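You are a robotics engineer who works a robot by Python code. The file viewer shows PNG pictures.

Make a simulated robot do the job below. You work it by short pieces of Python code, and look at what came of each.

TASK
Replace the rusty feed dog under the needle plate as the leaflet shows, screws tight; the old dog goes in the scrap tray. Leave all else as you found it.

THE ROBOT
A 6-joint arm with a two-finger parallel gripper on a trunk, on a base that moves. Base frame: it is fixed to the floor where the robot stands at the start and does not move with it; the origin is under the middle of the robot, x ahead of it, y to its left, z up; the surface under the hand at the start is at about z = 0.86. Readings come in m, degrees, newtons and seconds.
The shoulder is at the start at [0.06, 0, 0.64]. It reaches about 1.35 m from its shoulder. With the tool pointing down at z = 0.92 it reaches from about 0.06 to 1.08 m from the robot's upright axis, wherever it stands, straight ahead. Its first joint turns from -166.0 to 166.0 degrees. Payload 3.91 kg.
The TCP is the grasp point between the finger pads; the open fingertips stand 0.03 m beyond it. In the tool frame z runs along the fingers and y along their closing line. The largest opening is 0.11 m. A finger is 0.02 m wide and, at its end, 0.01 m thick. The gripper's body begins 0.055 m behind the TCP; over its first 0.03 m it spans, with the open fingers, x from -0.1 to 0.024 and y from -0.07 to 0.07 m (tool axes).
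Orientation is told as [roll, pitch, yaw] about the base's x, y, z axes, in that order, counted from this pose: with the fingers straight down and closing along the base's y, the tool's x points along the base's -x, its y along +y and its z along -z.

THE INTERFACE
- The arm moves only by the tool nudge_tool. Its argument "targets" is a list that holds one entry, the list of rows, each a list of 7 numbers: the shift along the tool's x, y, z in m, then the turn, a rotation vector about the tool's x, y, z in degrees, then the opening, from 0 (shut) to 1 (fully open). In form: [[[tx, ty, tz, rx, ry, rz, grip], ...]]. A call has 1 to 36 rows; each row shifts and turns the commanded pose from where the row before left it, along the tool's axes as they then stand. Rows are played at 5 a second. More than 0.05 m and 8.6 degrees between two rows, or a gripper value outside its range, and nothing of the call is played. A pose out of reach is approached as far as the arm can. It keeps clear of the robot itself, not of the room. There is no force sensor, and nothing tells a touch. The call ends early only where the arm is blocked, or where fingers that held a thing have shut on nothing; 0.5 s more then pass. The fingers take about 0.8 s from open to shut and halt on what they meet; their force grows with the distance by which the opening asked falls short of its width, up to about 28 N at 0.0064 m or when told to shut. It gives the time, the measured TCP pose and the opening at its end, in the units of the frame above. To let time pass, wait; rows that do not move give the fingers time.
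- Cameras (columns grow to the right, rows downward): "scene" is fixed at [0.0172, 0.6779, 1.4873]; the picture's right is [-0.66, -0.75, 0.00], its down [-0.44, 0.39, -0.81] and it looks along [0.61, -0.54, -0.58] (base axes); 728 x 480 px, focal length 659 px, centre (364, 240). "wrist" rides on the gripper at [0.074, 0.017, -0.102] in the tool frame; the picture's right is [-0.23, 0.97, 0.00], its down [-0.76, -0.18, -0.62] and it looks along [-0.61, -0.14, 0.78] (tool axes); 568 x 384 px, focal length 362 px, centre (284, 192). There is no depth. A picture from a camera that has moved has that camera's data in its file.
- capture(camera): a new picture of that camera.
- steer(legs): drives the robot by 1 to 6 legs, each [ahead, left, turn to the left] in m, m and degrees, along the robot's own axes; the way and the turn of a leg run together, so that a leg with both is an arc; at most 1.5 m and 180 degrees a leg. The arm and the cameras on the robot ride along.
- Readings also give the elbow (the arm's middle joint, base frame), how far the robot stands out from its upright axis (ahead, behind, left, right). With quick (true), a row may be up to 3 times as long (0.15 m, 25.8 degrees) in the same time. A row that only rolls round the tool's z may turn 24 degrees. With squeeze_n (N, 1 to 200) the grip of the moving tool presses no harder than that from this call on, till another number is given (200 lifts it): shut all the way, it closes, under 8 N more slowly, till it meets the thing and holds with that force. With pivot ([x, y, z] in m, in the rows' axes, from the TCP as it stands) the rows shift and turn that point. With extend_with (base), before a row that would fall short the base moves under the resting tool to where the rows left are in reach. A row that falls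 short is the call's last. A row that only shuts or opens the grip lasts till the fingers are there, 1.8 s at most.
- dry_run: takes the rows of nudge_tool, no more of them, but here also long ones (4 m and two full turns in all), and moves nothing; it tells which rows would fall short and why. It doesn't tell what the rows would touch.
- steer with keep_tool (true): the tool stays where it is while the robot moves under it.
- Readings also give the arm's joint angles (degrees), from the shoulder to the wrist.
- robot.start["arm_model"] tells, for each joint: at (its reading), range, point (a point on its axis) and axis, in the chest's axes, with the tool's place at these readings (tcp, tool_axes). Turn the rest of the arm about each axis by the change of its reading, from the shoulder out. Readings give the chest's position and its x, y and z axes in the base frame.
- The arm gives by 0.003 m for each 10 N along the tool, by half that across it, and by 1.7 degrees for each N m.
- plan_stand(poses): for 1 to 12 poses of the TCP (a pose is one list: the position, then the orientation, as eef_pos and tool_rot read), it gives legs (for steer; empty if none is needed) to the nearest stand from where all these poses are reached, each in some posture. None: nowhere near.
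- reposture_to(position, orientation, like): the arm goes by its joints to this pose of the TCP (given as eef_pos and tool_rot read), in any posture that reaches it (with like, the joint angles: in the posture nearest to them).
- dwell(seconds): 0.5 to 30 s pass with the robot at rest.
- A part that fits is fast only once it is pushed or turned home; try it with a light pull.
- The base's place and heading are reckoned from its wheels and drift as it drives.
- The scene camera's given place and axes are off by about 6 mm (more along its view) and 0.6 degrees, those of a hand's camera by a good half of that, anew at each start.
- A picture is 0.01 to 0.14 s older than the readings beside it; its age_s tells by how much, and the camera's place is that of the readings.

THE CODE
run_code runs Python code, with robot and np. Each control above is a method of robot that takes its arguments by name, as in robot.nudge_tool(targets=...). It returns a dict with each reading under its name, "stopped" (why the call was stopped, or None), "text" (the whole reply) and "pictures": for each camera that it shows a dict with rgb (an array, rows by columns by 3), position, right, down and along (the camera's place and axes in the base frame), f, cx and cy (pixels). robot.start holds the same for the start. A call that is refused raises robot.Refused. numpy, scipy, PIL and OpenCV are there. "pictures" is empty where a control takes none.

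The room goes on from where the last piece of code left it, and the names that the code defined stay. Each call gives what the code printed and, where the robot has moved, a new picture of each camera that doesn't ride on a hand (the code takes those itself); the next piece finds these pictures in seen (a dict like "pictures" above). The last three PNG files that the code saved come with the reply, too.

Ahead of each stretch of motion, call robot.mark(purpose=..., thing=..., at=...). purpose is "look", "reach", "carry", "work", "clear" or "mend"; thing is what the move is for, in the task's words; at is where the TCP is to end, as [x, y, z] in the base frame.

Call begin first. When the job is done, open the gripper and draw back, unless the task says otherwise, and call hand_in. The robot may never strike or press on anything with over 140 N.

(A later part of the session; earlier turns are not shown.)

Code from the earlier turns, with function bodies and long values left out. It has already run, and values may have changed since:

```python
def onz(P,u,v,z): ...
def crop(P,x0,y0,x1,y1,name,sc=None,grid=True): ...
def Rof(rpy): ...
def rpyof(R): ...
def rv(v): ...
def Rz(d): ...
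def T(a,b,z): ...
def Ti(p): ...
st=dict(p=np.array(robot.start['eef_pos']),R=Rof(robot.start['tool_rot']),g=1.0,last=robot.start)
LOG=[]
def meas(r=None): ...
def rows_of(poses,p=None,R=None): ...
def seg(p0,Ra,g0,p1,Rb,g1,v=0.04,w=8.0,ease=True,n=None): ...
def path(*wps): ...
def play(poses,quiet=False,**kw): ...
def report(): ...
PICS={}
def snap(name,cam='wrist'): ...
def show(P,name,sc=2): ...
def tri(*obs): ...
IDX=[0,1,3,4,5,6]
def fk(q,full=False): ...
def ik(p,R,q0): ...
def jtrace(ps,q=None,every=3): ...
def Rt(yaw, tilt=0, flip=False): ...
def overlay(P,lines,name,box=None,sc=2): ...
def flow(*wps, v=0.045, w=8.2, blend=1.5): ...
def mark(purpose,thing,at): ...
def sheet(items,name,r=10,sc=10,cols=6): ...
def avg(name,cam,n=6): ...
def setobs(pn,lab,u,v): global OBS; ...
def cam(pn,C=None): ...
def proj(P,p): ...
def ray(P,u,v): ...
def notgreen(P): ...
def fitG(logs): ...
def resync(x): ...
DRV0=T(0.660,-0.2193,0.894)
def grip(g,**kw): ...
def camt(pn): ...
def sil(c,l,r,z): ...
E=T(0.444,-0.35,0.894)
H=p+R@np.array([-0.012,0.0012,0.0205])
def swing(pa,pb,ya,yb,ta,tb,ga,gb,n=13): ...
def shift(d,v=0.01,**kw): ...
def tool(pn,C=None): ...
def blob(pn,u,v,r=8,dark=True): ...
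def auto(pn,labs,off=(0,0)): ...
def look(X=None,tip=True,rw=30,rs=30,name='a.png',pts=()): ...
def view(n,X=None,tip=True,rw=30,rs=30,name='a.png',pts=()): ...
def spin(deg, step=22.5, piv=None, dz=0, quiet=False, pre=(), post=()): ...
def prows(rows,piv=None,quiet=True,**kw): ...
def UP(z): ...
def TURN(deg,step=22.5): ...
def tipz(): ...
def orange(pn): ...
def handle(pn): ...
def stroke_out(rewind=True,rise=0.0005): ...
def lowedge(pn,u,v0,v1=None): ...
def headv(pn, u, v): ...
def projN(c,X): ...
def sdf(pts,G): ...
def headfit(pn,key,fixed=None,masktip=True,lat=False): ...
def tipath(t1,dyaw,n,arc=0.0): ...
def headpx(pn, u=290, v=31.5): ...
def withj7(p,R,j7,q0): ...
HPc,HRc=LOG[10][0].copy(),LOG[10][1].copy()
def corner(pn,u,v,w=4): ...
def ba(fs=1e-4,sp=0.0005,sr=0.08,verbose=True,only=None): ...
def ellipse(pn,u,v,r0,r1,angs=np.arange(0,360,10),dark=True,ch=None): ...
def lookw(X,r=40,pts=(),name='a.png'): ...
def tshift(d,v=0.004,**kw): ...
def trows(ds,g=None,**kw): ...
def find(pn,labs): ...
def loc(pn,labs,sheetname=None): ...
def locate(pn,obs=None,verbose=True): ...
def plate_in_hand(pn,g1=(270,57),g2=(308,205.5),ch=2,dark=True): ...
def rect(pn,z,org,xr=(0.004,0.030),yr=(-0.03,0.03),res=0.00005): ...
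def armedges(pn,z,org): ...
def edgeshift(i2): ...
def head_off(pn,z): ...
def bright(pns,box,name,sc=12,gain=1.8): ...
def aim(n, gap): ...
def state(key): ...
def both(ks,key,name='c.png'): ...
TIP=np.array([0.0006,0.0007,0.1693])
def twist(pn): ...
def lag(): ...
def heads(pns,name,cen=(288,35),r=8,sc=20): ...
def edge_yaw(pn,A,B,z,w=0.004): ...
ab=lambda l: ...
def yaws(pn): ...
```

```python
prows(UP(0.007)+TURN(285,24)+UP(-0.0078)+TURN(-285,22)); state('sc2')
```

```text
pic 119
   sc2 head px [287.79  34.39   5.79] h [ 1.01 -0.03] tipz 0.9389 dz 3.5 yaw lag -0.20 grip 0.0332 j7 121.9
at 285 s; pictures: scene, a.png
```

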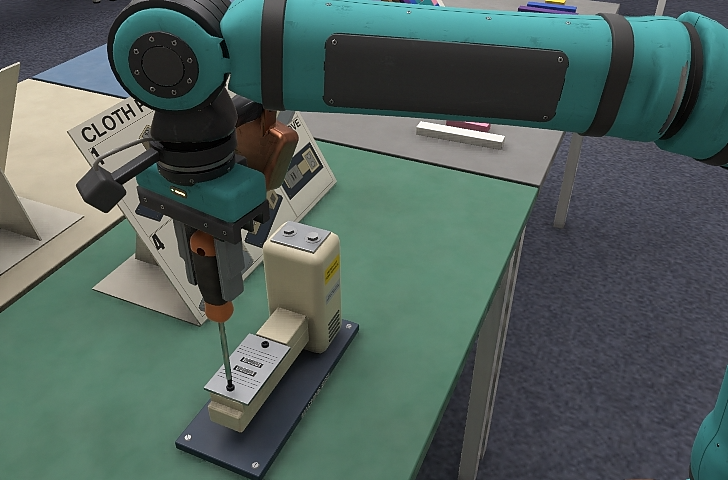

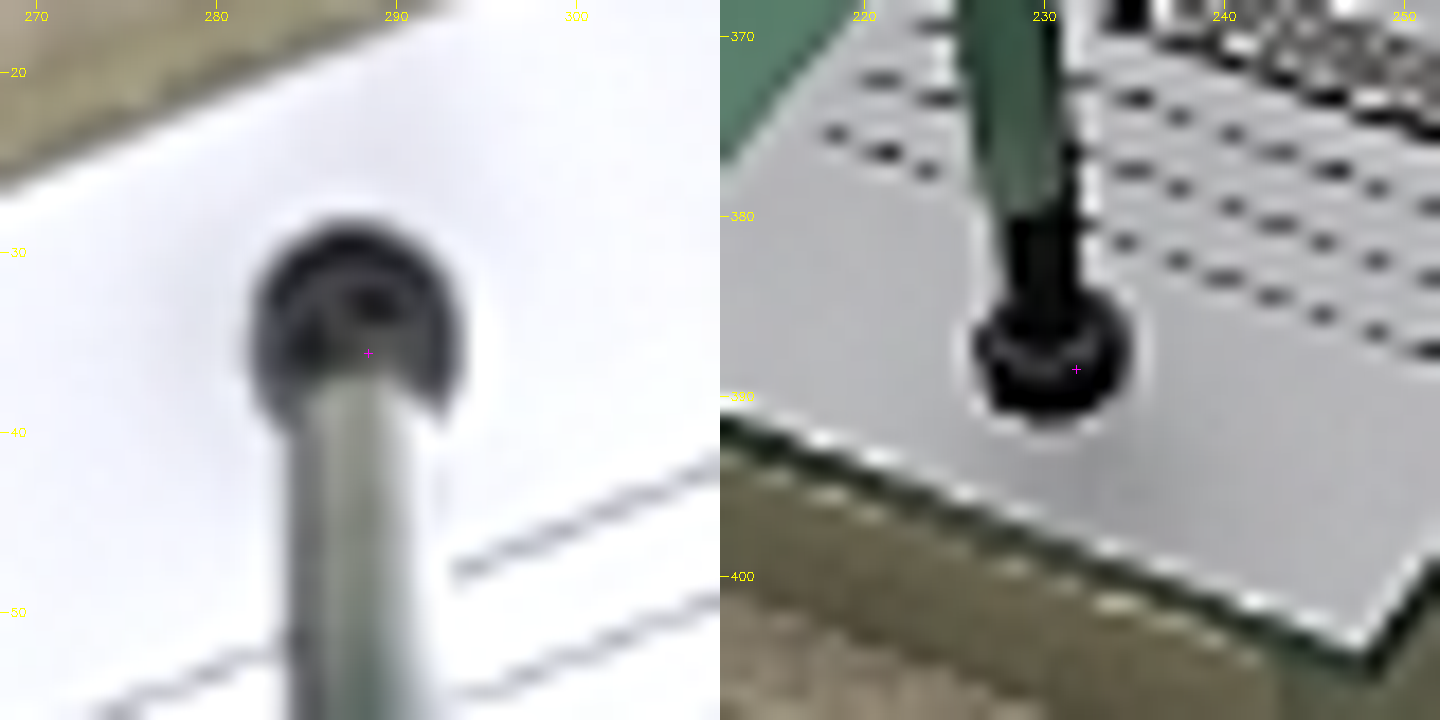

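```python
prows(UP(0.007)+TURN(285,24)+UP(-0.0078)+TURN(-285,22)); state('sc2')
```

```text
pic 120
   sc2 head px [287.86  35.27   5.81] h [0.26 0.01] tipz 0.9381 dz 3.1 yaw lag -0.00 grip 0.0332 j7 121.6
at 291 s; pictures: scene, a.png
```

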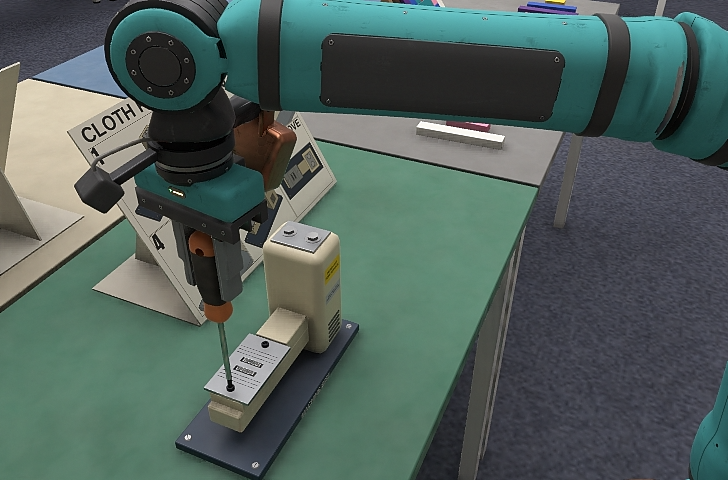

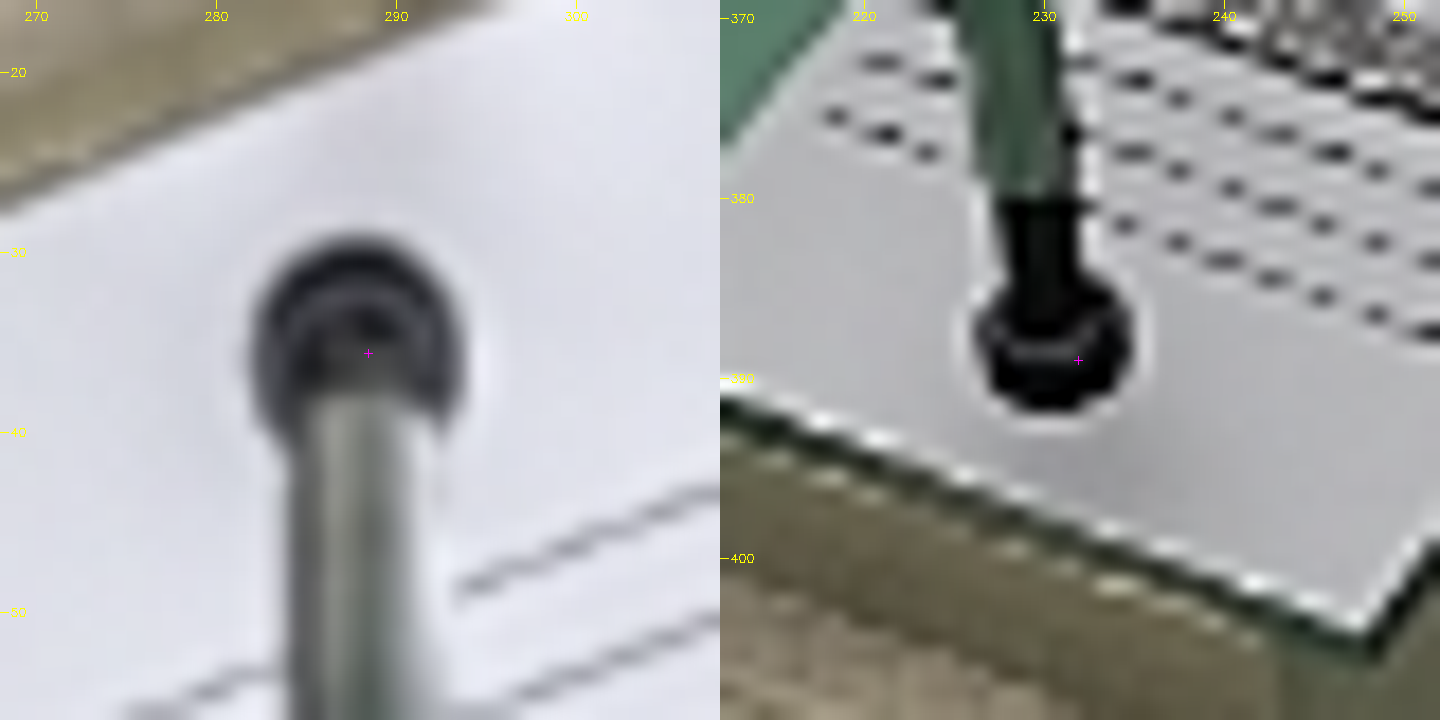

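```python
prows(UP(0.007)+TURN(285,24)+UP(-0.0085)+TURN(-165,21)); state('sc2')
```

```text
pic 121
   sc2 head px [287.77  35.14   5.77] h [0.15 0.01] tipz 0.9366 dz 4.1 yaw lag 0.30 grip 0.0328 j7 1.3
at 296 s; pictures: scene, a.png
```

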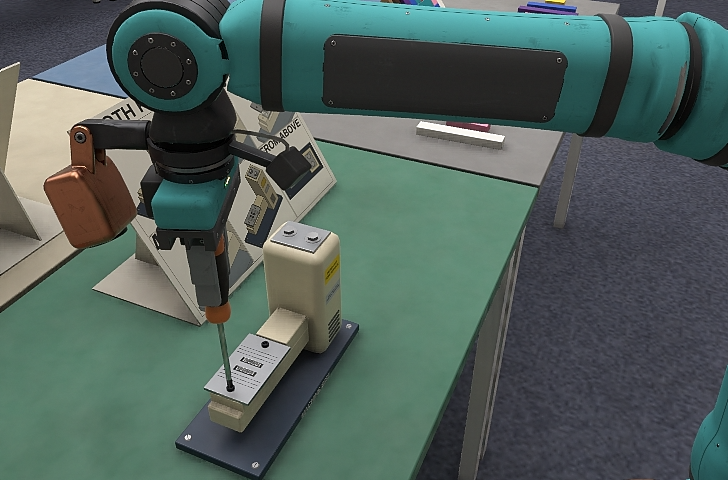

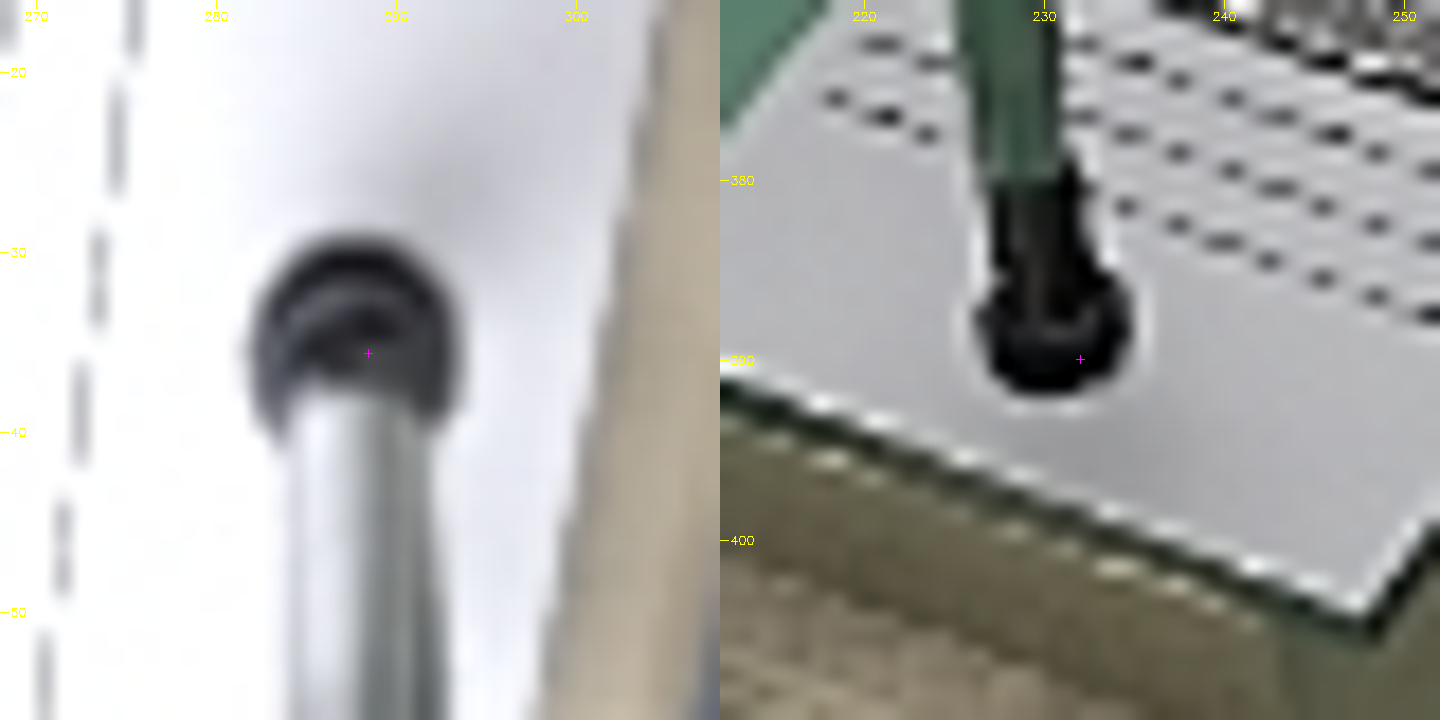

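```python
prows([[0,0,0.0004,0,0,17.5],[0,0,0.0003,0,0,17.5]]); state('sc2')
# history of the inner screw's last steps for comparison
for p,R,r in LOG[-22:]:
    Rm=None
    print(round(r.get('time',0),1) if 'time' in r else '', 'tipz %.4f'%(p+R@TIP)[2], r['grip_width'], r['joint angles'][6], r['tool_rot'])
```

```text
pic 122
   sc2 head px [287.73  35.21   5.75] h [0.02 0.01] tipz 0.9359 dz 5.0 yaw lag 1.10 grip 0.0328 j7 35.5
 tipz 0.9388 0.0332 118.7 [0.7, 0.4, -77.5]
 tipz 0.9380 0.0332 28.2 [0.2, -0.3, 13.0]
 tipz 0.9373 0.0332 73.1 [0.8, 0.3, -32.0]
 tipz 0.9373 0.0332 118.2 [0.5, 0.4, -77.0]
 tipz 0.9373 0.0332 163.6 [-0.1, 0.5, -122.4]
 tipz 0.9371 0.0332 13.0 [0.7, -0.2, 27.9]
 tipz 0.9371 0.0332 43.1 [0.9, -0.4, -2.1]
 tipz 0.9371 0.0332 72.3 [0.6, 0.3, -31.2]
 tipz 0.9359 0.0332 80.3 [0.9, 0.3, -39.3]
 tipz 0.9359 0.0332 88.2 [0.7, 0.4, -47.1]
 tipz 0.9359 0.0332 100.2 [0.6, 0.5, -59.0]
 tipz 0.9359 0.0332 111.9 [0.6, 0.6, -70.8]
 tipz 0.9359 0.0332 123.7 [0.1, 0.4, -82.7]
 tipz 0.9499 0.0332 123.8 [0.2, 0.4, -82.8]
 tipz 0.9485 0.0332 -162.7 [0.1, 0.1, -149.3]
 tipz 0.9413 0.0332 121.4 [0.1, 0.2, -73.7]
 tipz 0.9406 0.0332 121.6 [0.7, 0.7, -73.9]
 tipz 0.9397 0.0332 121.7 [0.4, 0.6, -74.1]
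 tipz 0.9389 0.0332 121.9 [0.3, 0.3, -74.2]
 tipz 0.9381 0.0332 121.6 [0.1, 0.3, -74.0]
 tipz 0.9366 0.0328 1.3 [0.1, -0.5, 46.3]
 tipz 0.9359 0.0328 35.5 [0.6, -0.3, 12.1]
at 297 s; pictures: scene, a.png
```

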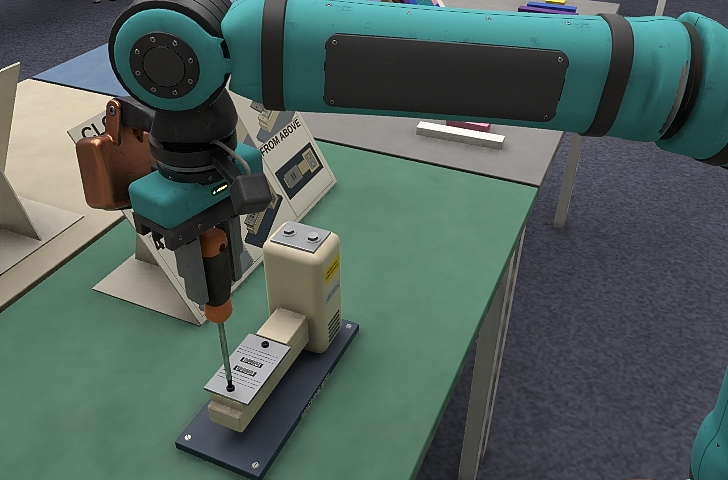

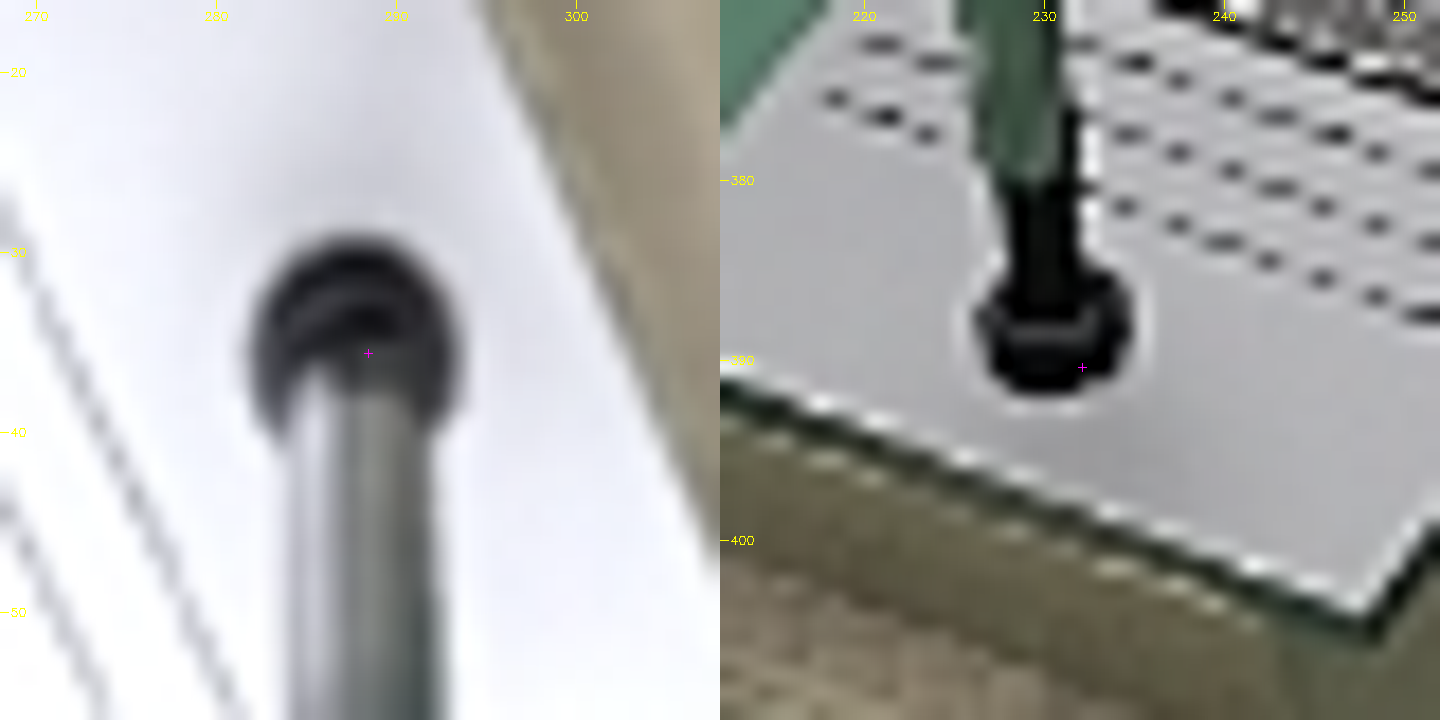

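```python
prows(TURN(-25,12.5)); k=state('sc2')
from PIL import Image
ims=[PICS['w'+n]['rgb'] for n in ['120','121','122',k]]
Image.fromarray(np.vstack([np.hstack(ims[:2]),np.hstack(ims[2:])]).astype(np.uint8)).save('b.png')
```

```text
pic 123
   sc2 head px [287.76  34.99   5.58] h [0.13 0.02] tipz 0.9359 dz 4.7 yaw lag 1.10 grip 0.0328 j7 60.4
at 298 s; pictures: scene, a.png, b.png
```

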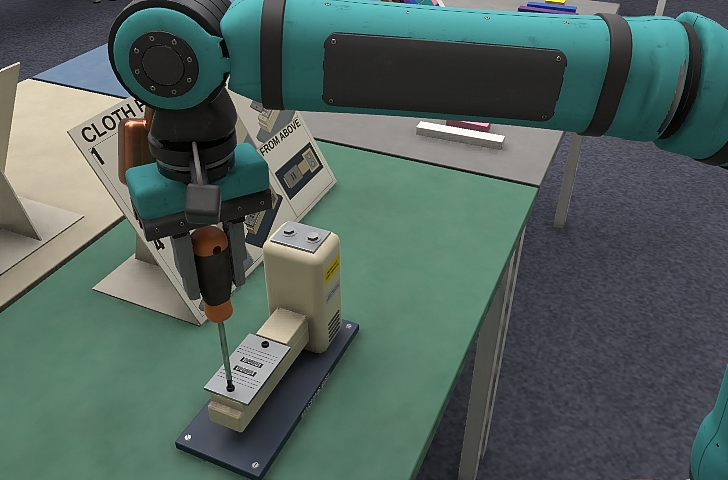

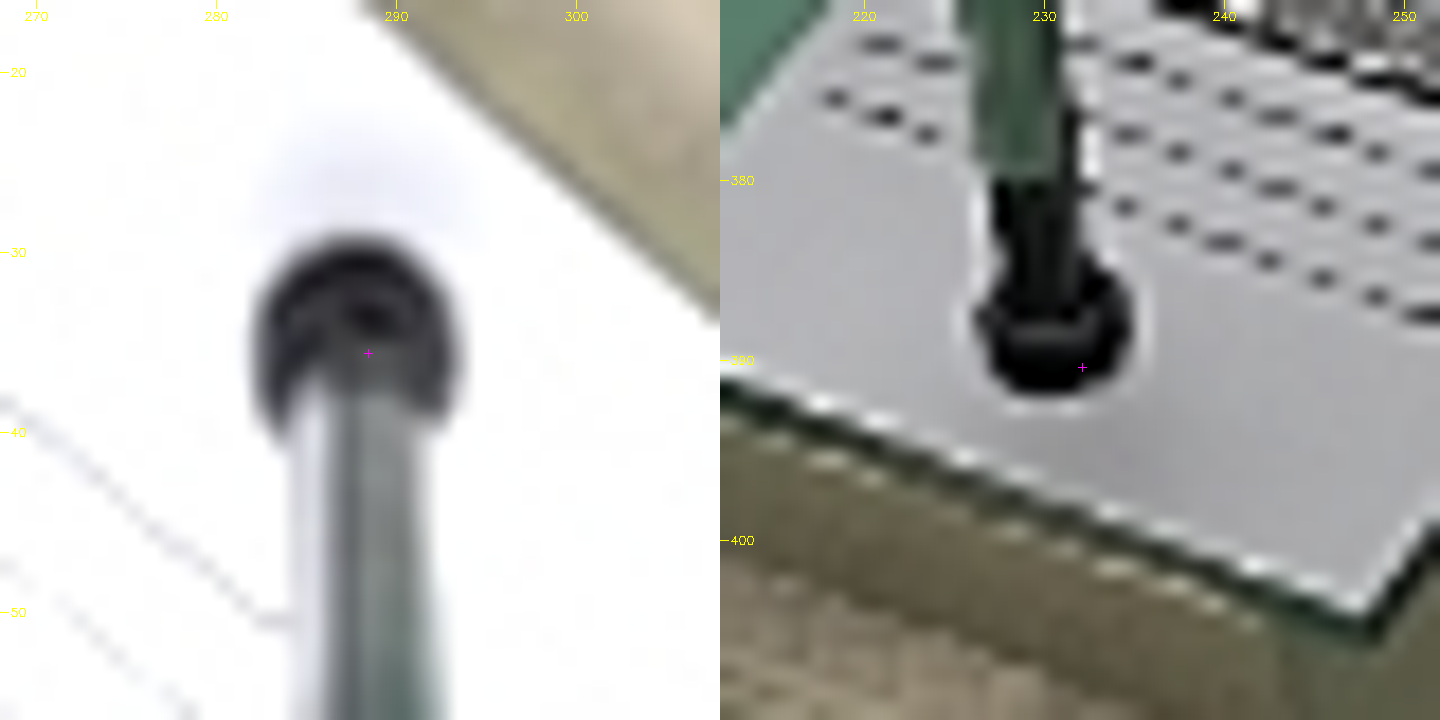

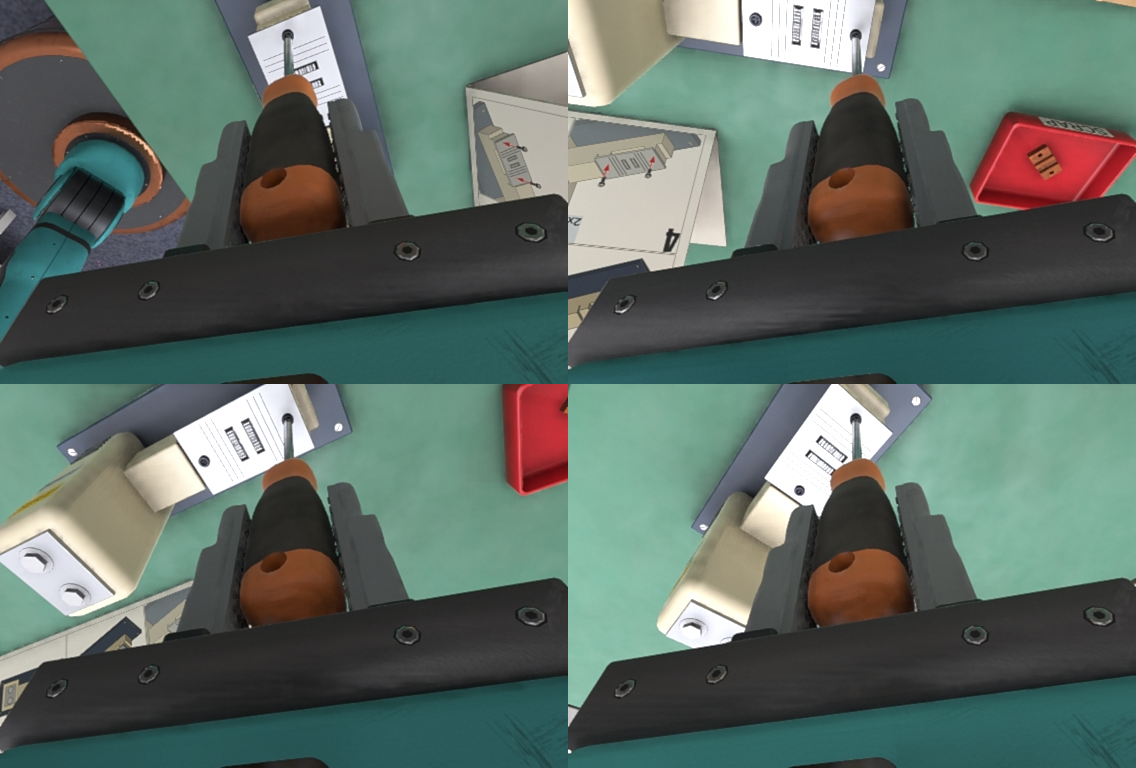

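```python
for p,R,r in LOG[-20:]:
    q=np.array(r['joint angles']); qq,e=ik(p,R,q)
    y=np.degrees(np.arctan2(-R[0,1],R[1,1]))
    print('tipz %.4f'%(p+R@TIP)[2], 'cmd yaw %.1f'%y, 'lag %.2f'%((r['tool_rot'][2]-y+180)%360-180), 'j7 lag %.2f'%(qq[6]-q[6]), q[6])
```

```text
tipz 0.9373 cmd yaw -77.0 lag -0.00 j7 lag -0.18 118.2
tipz 0.9373 cmd yaw -122.0 lag -0.40 j7 lag -0.52 163.6
tipz 0.9371 cmd yaw 28.0 lag -0.10 j7 lag -0.05 13.0
tipz 0.9371 cmd yaw -2.0 lag -0.10 j7 lag -0.16 43.1
tipz 0.9371 cmd yaw -32.0 lag 0.80 j7 lag 0.66 72.3
tipz 0.9359 cmd yaw -40.0 lag 0.70 j7 lag 0.67 80.3
tipz 0.9359 cmd yaw -48.0 lag 0.90 j7 lag 0.78 88.2
tipz 0.9359 cmd yaw -60.0 lag 1.00 j7 lag 0.79 100.2
tipz 0.9359 cmd yaw -72.0 lag 1.20 j7 lag 1.11 111.9
tipz 0.9359 cmd yaw -84.0 lag 1.30 j7 lag 1.33 123.7
tipz 0.9499 cmd yaw -82.6 lag -0.20 j7 lag -0.18 123.8
tipz 0.9485 cmd yaw -149.0 lag -0.30 j7 lag -0.73 -162.7
tipz 0.9413 cmd yaw -74.0 lag 0.30 j7 lag 0.12 121.4
tipz 0.9406 cmd yaw -74.0 lag 0.10 j7 lag -0.08 121.6
tipz 0.9397 cmd yaw -74.0 lag -0.10 j7 lag -0.18 121.7
tipz 0.9389 cmd yaw -74.0 lag -0.20 j7 lag -0.38 121.9
tipz 0.9381 cmd yaw -74.0 lag -0.00 j7 lag -0.08 121.6
tipz 0.9366 cmd yaw 46.0 lag 0.30 j7 lag 0.16 1.3
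tipz 0.9359 cmd yaw 11.0 lag 1.10 j7 lag 0.95 35.5
tipz 0.9359 cmd yaw -14.0 lag 1.10 j7 lag 1.05 60.4
at 298 s; pictures: none, as the robot has not moved
```

```python
prows(TURN(-12,12)); k=state('sc2')
p,R,r=LOG[-1]; q=np.array(r['joint angles']); qq,e=ik(p,R,q); print(qq[6]-q[6])
print(Ti(HPc),HPc,Ti(E),Ti(H),Ti(DRV0))
for i,(p,R,r) in enumerate(LOG[:26]):
    print(i,Ti(p).round(4),'tip',Ti(p+R@TIP).round(3),r['grip_width'],r['joint angles'],r['tool_rot'])
```

```text
pic 124
   sc2 head px [287.76  34.99   5.55] h [0.14 0.03] tipz 0.9359 dz 4.7 yaw lag 1.30 grip 0.0328 j7 72.2
1.2616716625466609
[ 0.4309 -0.3502  0.8749] [ 0.5385 -0.1352  0.8749] [ 0.444 -0.35   0.894] [ 0.4316 -0.3513  0.8745] [ 0.66   -0.2193  0.894 ]
0 [0.6623 0.0635 1.1717] tip [0.662 0.064 1.002] 0.11 [-33.4, 3.6, 0.0, 75.5, -0.1, 100.8, 33.4] [-0.1, 0.2, 0.0]
1 [0.4893 0.3293 1.1921] tip [0.489 0.33  1.023] 0.11 [-64.3, -1.3, 0.0, 78.7, 0.0, 102.4, 29.3] [0.0, 0.0, 35.1]
2 [0.5695 0.1493 1.1124] tip [0.569 0.15  0.943] 0.0998 [-43.8, -4.8, 0.0, 90.8, -0.1, 93.6, 11.7] [0.0, -0.3, 32.2]
3 [ 0.6547 -0.2108  0.9829] tip [ 0.654 -0.21   0.814] 0.0727 [-7.8, 2.8, 0.0, 95.9, 0.0, 80.7, -22.1] [-0.2, -0.3, 29.9]
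4 [ 0.6595 -0.2186  0.8947] tip [ 0.659 -0.218  0.725] 0.0566 [-7.3, 4.8, 0.0, 103.0, 0.0, 71.9, -22.1] [0.0, 0.0, 29.3]
5 [ 0.6595 -0.2186  0.8947] tip [ 0.659 -0.218  0.725] 0.0333 [-7.3, 4.9, 0.0, 102.9, 0.1, 72.1, -22.1] [0.1, 0.1, 29.3]
6 [ 0.4393 -0.3489  0.9064] tip [ 0.44  -0.349  0.737] 0.0333 [15.2, -7.8, 0.0, 115.4, 0.2, 72.5, 127.5] [-0.2, 0.0, -142.8]
7 [ 0.4433 -0.3489  0.8944] tip [ 0.444 -0.349  0.725] 0.0333 [14.9, -7.4, 0.0, 116.1, 0.3, 71.1, 132.0] [-0.2, 0.3, -147.0]
8 [ 0.4433 -0.3489  0.8944] tip [ 0.444 -0.349  0.725] 0.0463 [14.8, -7.4, 0.0, 116.2, 0.1, 71.0, 132.2] [0.0, 0.3, -147.0]
9 [ 0.4309 -0.3502  0.8749] tip [ 0.596 -0.316  0.865] 0.0524 [39.4, -6.8, 0.0, 140.4, 96.9, 77.4, 46.2] [-2.6, 86.2, -146.0]
10 [ 0.4309 -0.3502  0.8749] tip [ 0.596 -0.316  0.865] 0.0328 [39.4, -6.8, 0.0, 140.4, 97.0, 77.4, 46.3] [-4.7, 86.2, -147.9]
11 [0.6197 0.2135 1.1311] tip [0.621 0.214 0.962] 0.0328 [-48.1, 2.4, 0.0, 80.9, -0.1, 96.3, 161.1] [0.2, 0.2, -113.0]
12 [0.618  0.2117 1.1148] tip [0.619 0.212 0.945] 0.0328 [-48.0, 1.9, 0.0, 83.2, -0.1, 94.5, 160.9] [0.2, 0.2, -113.0]
13 [0.6177 0.2121 1.1084] tip [0.619 0.212 0.939] 0.0328 [-47.9, 1.6, 0.0, 84.1, -0.1, 93.5, 160.9] [0.3, 0.6, -113.0]
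14 [0.6195 0.2089 1.1084] tip [0.62  0.21  0.939] 0.0328 [-47.4, 1.9, 0.0, 83.9, 0.3, 93.9, 70.4] [0.3, 0.2, -23.1]
15 [0.6209 0.2139 1.1084] tip [0.621 0.213 0.939] 0.0328 [-47.9, 2.3, 0.0, 83.3, 0.0, 94.3, -109.2] [0.1, -0.1, 157.0]
16 [0.6177 0.2121 1.1154] tip [0.619 0.212 0.946] 0.0328 [-48.0, 2.0, 0.0, 83.1, -0.2, 94.8, 160.9] [0.1, -0.1, -112.9]
17 [0.6209 0.2139 1.1088] tip [0.621 0.213 0.94 ] 0.0328 [-47.9, 2.2, 0.0, 83.4, 0.1, 94.1, -109.1] [-0.4, -0.1, 157.1]
18 [0.6209 0.2139 1.1159] tip [0.621 0.213 0.947] 0.0328 [-47.9, 2.3, 0.0, 82.7, 0.1, 94.6, -109.0] [-0.3, -0.1, 157.0]
19 [0.6209 0.2139 1.1093] tip [0.621 0.213 0.94 ] 0.0328 [-47.8, 2.2, 0.0, 83.3, 0.1, 94.2, -109.3] [-0.2, -0.1, 157.2]
20 [0.6209 0.2139 1.1164] tip [0.621 0.213 0.947] 0.0328 [-48.0, 2.4, 0.0, 82.7, 0.1, 94.8, -109.2] [-0.1, -0.1, 157.2]
21 [0.6209 0.2139 1.1169] tip [0.621 0.213 0.948] 0.0332 [-47.9, 2.5, 0.0, 82.5, 0.1, 95.0, -109.4] [0.0, -0.2, 157.4]
22 [0.6209 0.2139 1.1174] tip [0.621 0.213 0.948] 0.0332 [-48.0, 2.4, 0.0, 82.4, -0.1, 95.1, -109.3] [0.0, 0.0, 157.3]
23 [0.6209 0.2139 1.1179] tip [0.621 0.213 0.949] 0.0332 [-47.8, 2.4, 0.0, 82.3, 0.2, 95.1, -109.2] [-0.1, -0.4, 157.0]
24 [0.6168 0.1383 1.1156] tip [0.617 0.139 0.946] 0.0332 [-41.1, -0.4, 0.0, 85.7, 0.1, 94.6, 107.1] [0.0, 0.0, -66.0]
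25 [0.6171 0.142  1.1156] tip [0.617 0.141 0.946] 0.0332 [-41.7, -0.4, 0.0, 85.8, 0.0, 94.5, -162.5] [0.0, -0.1, -155.9]
at 299 s; pictures: scene, a.png
```

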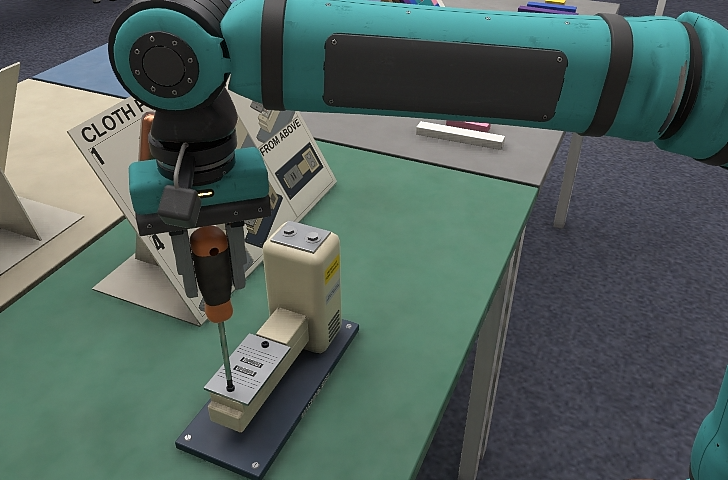

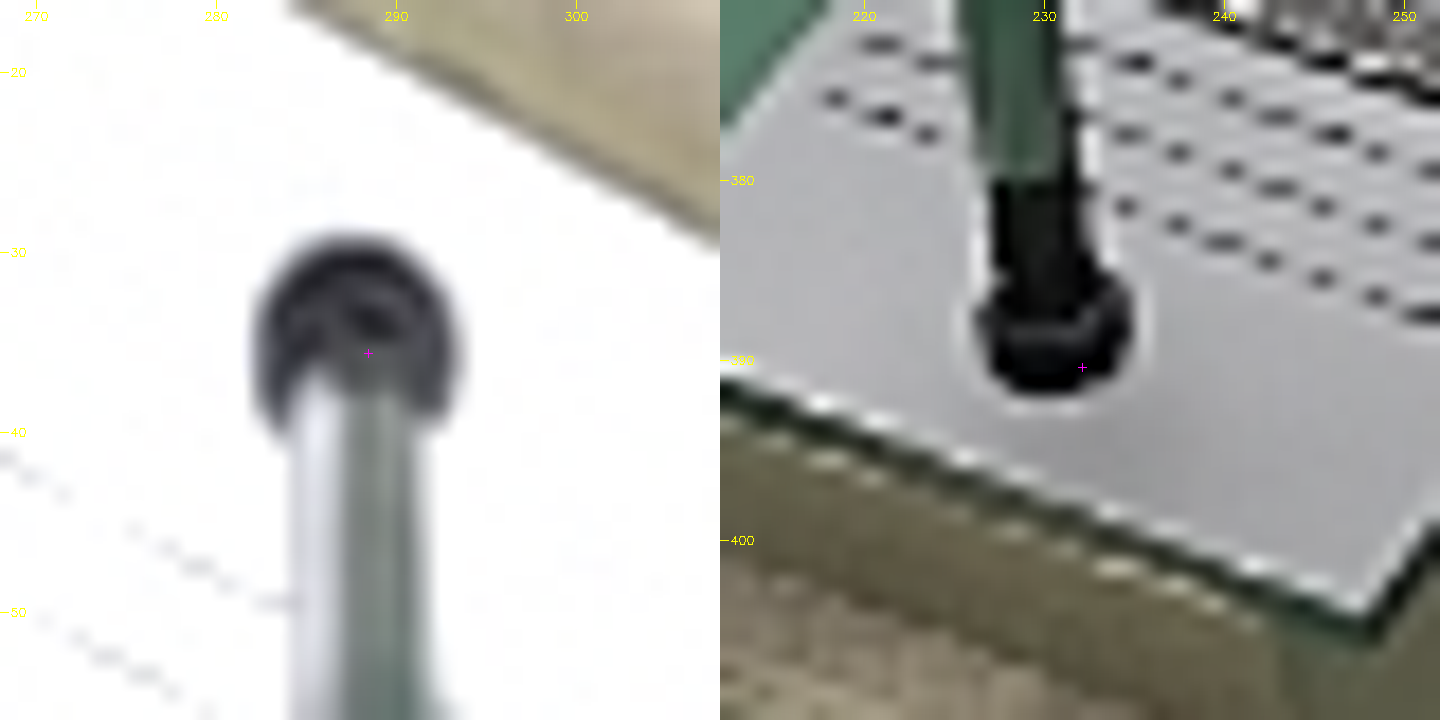

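```python
print(list(PICS.keys())[:40])
ks=list(PICS.keys())[:30]
for k in ks:
    if k[0]=='w': print(k, Ti(np.array(PICS[k]['position'])).round(3))
```

```text
['w0', 's0', 'w1', 's1', 'w2', 's2', 'w3', 's3', 'w4', 's4', 'w5', 's5', 'w6', 's6', 'w7', 's7', 'w8', 's8', 'w9', 's9', 'w10', 's10', 'w11', 's11', 'w12', 's12', 'w13', 's13', 'w14', 's14', 'w15', 's15', 'w16', 's16', 'w17', 's17', 'w18', 's18', 'w19', 's19']
w0 [0.604 0.11  1.272]
w1 [0.412 0.333 1.292]
w2 [0.493 0.156 1.214]
w3 [ 0.579 -0.2    1.084]
w4 [ 0.585 -0.205  0.997]
w5 [ 0.585 -0.206  0.996]
w6 [ 0.515 -0.351  1.008]
w7 [ 0.52  -0.354  0.997]
w8 [ 0.341 -0.386  0.954]
w9 [ 0.341 -0.386  0.954]
w10 [0.686 0.251 1.234]
w11 [0.685 0.248 1.218]
w12 [0.682 0.248 1.213]
w13 [0.583 0.275 1.212]
w14 [0.66  0.147 1.213]
at 299 s; pictures: none, as the robot has not moved
```

```python
ims=[PICS[n]['rgb'] for n in ['w9','w124','w5','w7']]
Image.fromarray(np.vstack([np.hstack(ims[:2]),np.hstack(ims[2:])]).astype(np.uint8)).save('b.png')
ims=[PICS[n]['rgb'] for n in ['s0','s9','s5','s7']]
Image.fromarray(np.vstack([np.hstack(ims[:2]),np.hstack(ims[2:])]).astype(np.uint8)).save('c.png')
sv=dict(st)
R1=st['R']@rv([0,0,-1.4]); p1=st['p']+st['R']@TIP-R1@TIP
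ps=flow(dict(p=p1+[0,0,0.004],R=R1,v=0.006),dict(p=p1+[0,0,0.035],v=0.02),
        dict(p=T(.475,.12,1.17),R=Rt(10,12)@Rt(10).T@Rt(-85)),
        dict(p=T(.41,-.10,1.11),R=Rt(10,40)@Rt(10).T@Rt(-128)),
        dict(p=T(.425,-.30,0.99),R=Rt(12,76)@Rt(12).T@Rt(-162)),
        dict(p=HPc+[0,0,0.045],R=HRc),dict(p=HPc+[0,0,0.008],v=0.025))
q=np.array(st['last']['joint angles'])
for i,(p,R,g) in enumerate(ps):
    q,e=ik(p,R,q); print(i,Ti(p).round(3),'tip',Ti(p+R@TIP).round(3),'cu',Ti(p+R@[-0.14,0,-0.09]).round(3),q[IDX].round(0),'%.0e'%e)
print(robot.dry_run(targets=[rows_of(ps)])['text'])
```

```text
0 [0.62  0.209 1.107] tip [0.62  0.21  0.938] cu [0.709 0.102 1.197] [-47.   2.  84.   0.  94.  73.] 2e-15
1 [0.62  0.209 1.119] tip [0.62 0.21 0.95] cu [0.71  0.103 1.209] [-47.   2.  83.   0.  95.  72.] 2e-15
2 [0.615 0.207 1.136] tip [0.616 0.208 0.967] cu [0.703 0.098 1.226] [-47.   2.  81.   0.  96.  73.] 6e-16
3 [0.593 0.193 1.146] tip [0.599 0.196 0.977] cu [0.667 0.075 1.237] [-47.  -1.  84.   0.  95.  78.] 1e-15
4 [0.562 0.174 1.152] tip [0.576 0.18  0.983] cu [0.617 0.046 1.243] [-46.  -5.  87.  -0.  93.  85.] 3e-16
5 [0.532 0.155 1.158] tip [0.553 0.162 0.99 ] cu [0.566 0.019 1.248] [-46.  -9.  91.  -0.  91.  92.] 2e-15
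6 [0.501 0.136 1.165] tip [0.53  0.144 0.998] cu [ 0.514 -0.004  1.253] [-45. -13.  93.  -1.  90.  99.] 3e-16
7 [0.477 0.113 1.167] tip [0.514 0.122 1.002] cu [ 0.468 -0.03   1.25 ] [-44. -17.  97.  -1.  88. 104.] 1e-15
8 [0.464 0.081 1.159] tip [0.512 0.095 0.998] cu [ 0.435 -0.065  1.233] [-39. -21. 100.   0.  84. 107.] 5e-16
9 [0.454 0.047 1.15 ] tip [0.513 0.065 0.993] cu [ 0.405 -0.099  1.213] [-34. -24. 104.   3.  79. 107.] 1e-15
10 [0.444 0.013 1.141] tip [0.515 0.034 0.989] cu [ 0.376 -0.13   1.19 ] [-27. -27. 107.   6.  75. 107.] 1e-15
11 [ 0.433 -0.021  1.132] tip [0.516 0.002 0.986] cu [ 0.349 -0.159  1.168] [-20. -30. 111.  10.  71. 106.] 2e-15
12 [ 0.423 -0.055  1.122] tip [ 0.517 -0.033  0.983] cu [ 0.323 -0.185  1.144] [-13. -32. 114.  15.  67. 104.] 8e-16
13 [ 0.414 -0.088  1.112] tip [ 0.519 -0.068  0.981] cu [ 0.3   -0.209  1.119] [ -4. -33. 116.  22.  64. 101.] 3e-15
14 [ 0.412 -0.121  1.097] tip [ 0.527 -0.097  0.975] cu [ 0.289 -0.233  1.085] [  5. -34. 119.  31.  63.  94.] 4e-16
15 [ 0.414 -0.153  1.078] tip [ 0.539 -0.123  0.969] cu [ 0.288 -0.256  1.046] [ 13. -33. 122.  42.  62.  87.] 4e-15
16 [ 0.416 -0.184  1.059] tip [ 0.551 -0.15   0.963] cu [ 0.289 -0.277  1.007] [ 20. -31. 125.  53.  63.  80.] 4e-15
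17 [ 0.419 -0.216  1.04 ] tip [ 0.562 -0.179  0.959] cu [ 0.292 -0.297  0.969] [ 26. -29. 128.  62.  64.  74.] 2e-15
18 [ 0.421 -0.248  1.021] tip [ 0.572 -0.211  0.955] cu [ 0.297 -0.314  0.933] [ 31. -26. 130.  70.  66.  70.] 1e-15
19 [ 0.423 -0.279  1.002] tip [ 0.581 -0.244  0.952] cu [ 0.304 -0.33   0.898] [ 34. -22. 132.  78.  68.  66.] 2e-15
20 [ 0.426 -0.308  0.977] tip [ 0.588 -0.274  0.942] cu [ 0.314 -0.345  0.86 ] [ 37. -18. 134.  86.  70.  62.] 2e-15
21 [ 0.429 -0.333  0.943] tip [ 0.593 -0.299  0.923] cu [ 0.326 -0.36   0.816] [ 39. -13. 136.  92.  74.  56.] 1e-15
22 [ 0.431 -0.348  0.913] tip [ 0.596 -0.314  0.902] cu [ 0.333 -0.369  0.779] [ 39.  -9. 138.  95.  77.  51.] 2e-15
23 [ 0.431 -0.35   0.891] tip [ 0.596 -0.316  0.881] cu [ 0.334 -0.37   0.757] [ 39.  -7. 139.  96.  77.  48.] 1e-15
24 [ 0.431 -0.35   0.883] tip [ 0.596 -0.316  0.873] cu [ 0.334 -0.37   0.749] [ 39.  -7. 140.  97.  78.  47.] 5e-15
every row is in reach
at 299 s; pictures: scene, b.png, c.png
```

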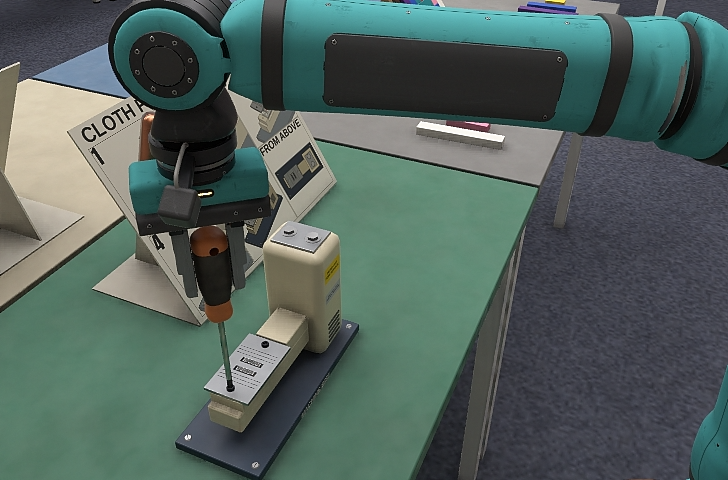

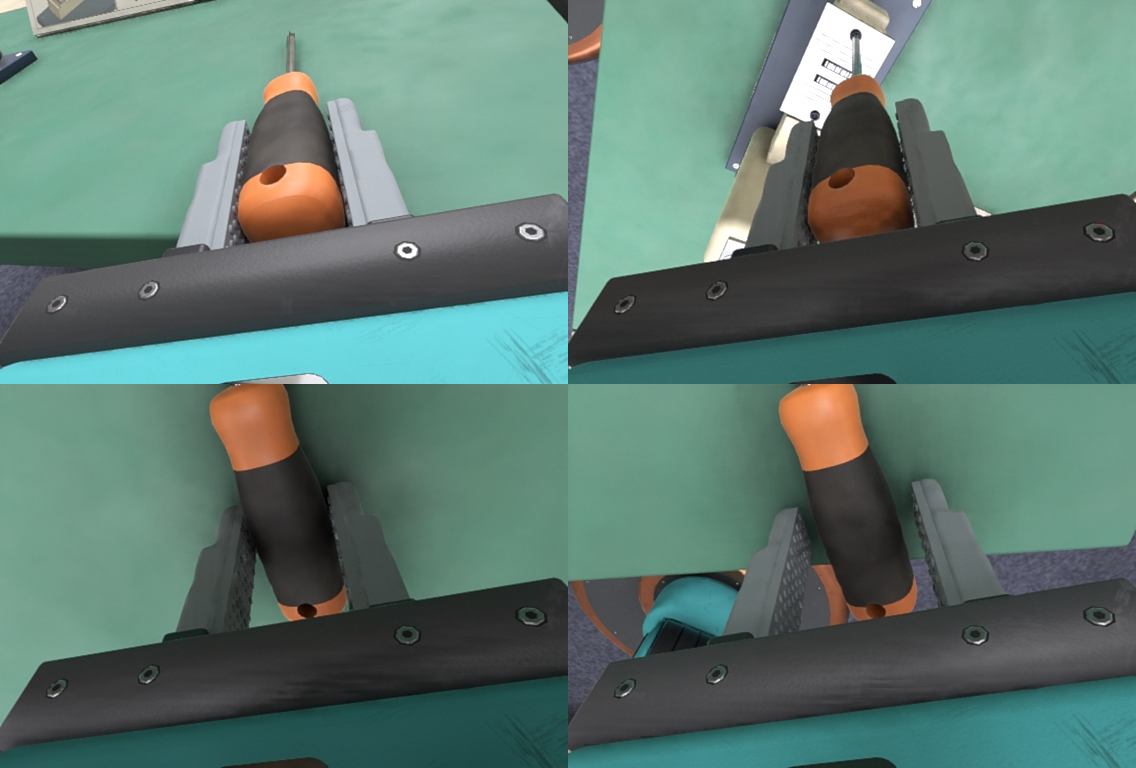

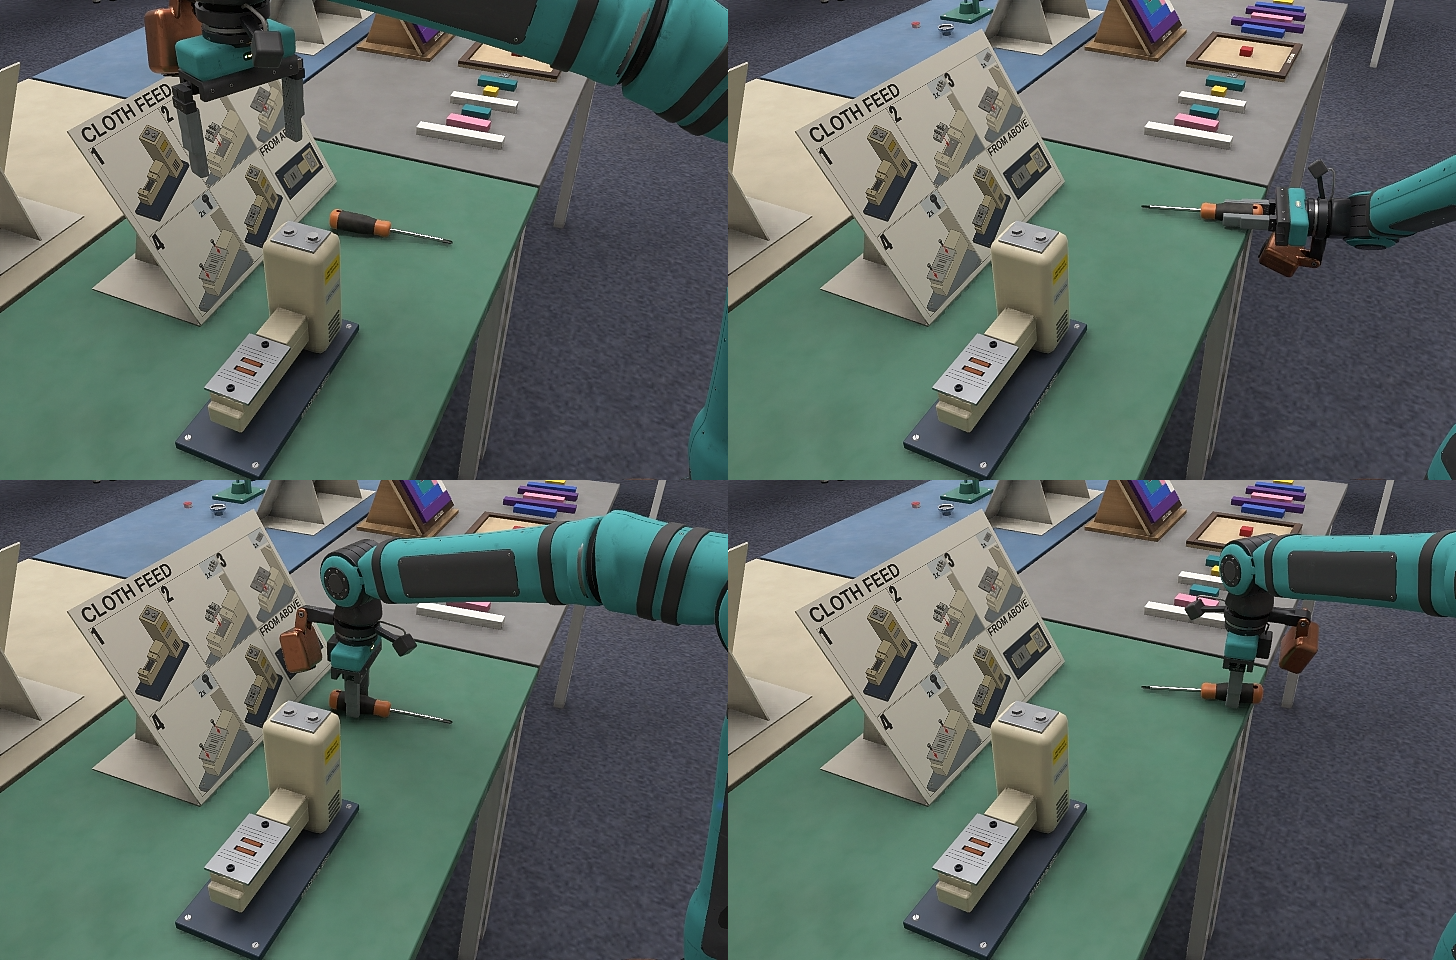

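```python
ps=flow(dict(p=p1+[0,0,0.004],R=R1,v=0.005),dict(p=p1+[0,0,0.038],v=0.018),
        dict(p=T(.475,.12,1.175),R=Rt(10,11)@Rt(10).T@Rt(-85)),
        dict(p=T(.435,-.10,1.115),R=Rt(10,38)@Rt(10).T@Rt(-128)),
        dict(p=T(.425,-.30,0.995),R=Rt(12,75)@Rt(12).T@Rt(-162)),
        dict(p=HPc+[0,0,0.045],R=HRc),dict(p=HPc+[0,0,0.010],v=0.02),dict(p=HPc+[0,0,0.001],v=0.006))
jtrace(ps); print(len(ps),robot.dry_run(targets=[rows_of(ps)])['text'])
mark('carry','screwdriver',ps[-1][0]); play(ps)
k=look(); ims=[PICS[n]['rgb'] for n in ['w9','w'+k]]
a=np.hstack(ims); b=np.hstack([np.array(Image.fromarray(PICS[n]['rgb'][160:256,405:547].astype(np.uint8)).resize((568,384),Image.BICUBIC)) for n in ['s9','s'+k]])
Image.fromarray(np.vstack([a,b]).astype(np.uint8)).save('a.png')
```

```text
0 [0.62  0.209 1.107] [-47.   2.  84.   0.  94.  73.] 
3 [0.605 0.2   1.146] [-47.   1.  82.   0.  96.  75.] 
6 [0.512 0.143 1.167] [-45. -12.  92.  -1.  92.  96.] 
9 [0.463 0.057 1.158] [-35. -22. 101.   2.  82. 107.] 
12 [ 0.444 -0.048  1.129] [-15. -29. 111.  13.  69. 106.] 
15 [ 0.433 -0.148  1.086] [  9. -31. 120.  38.  61.  91.] 
18 [ 0.428 -0.244  1.028] [ 29. -26. 129.  68.  65.  72.] 
21 [ 0.429 -0.33   0.95 ] [ 38. -14. 136.  91.  73.  57.] 
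24 [ 0.431 -0.35   0.884] [ 39.  -7. 140.  97.  78.  47.] 
26 [ 0.431 -0.35   0.876] [ 39.  -6. 140.  97.  78.  46.] 
27 every row is in reach
t 305.1 pos [ 0.5425 -0.1343  0.8764] tab [ 0.4349 -0.351   0.8764] rot [-3.2, 86.4, -146.0] grip 0.0328 
  err mm(tab) [ 3.9911 -0.8159  0.4769] deg [0.15 0.03 0.3 ] j [39.1, -6.4, 0.0, 139.9, 97.0, 77.6, 46.2]
pic 125
at 305 s; pictures: scene, a.png
```

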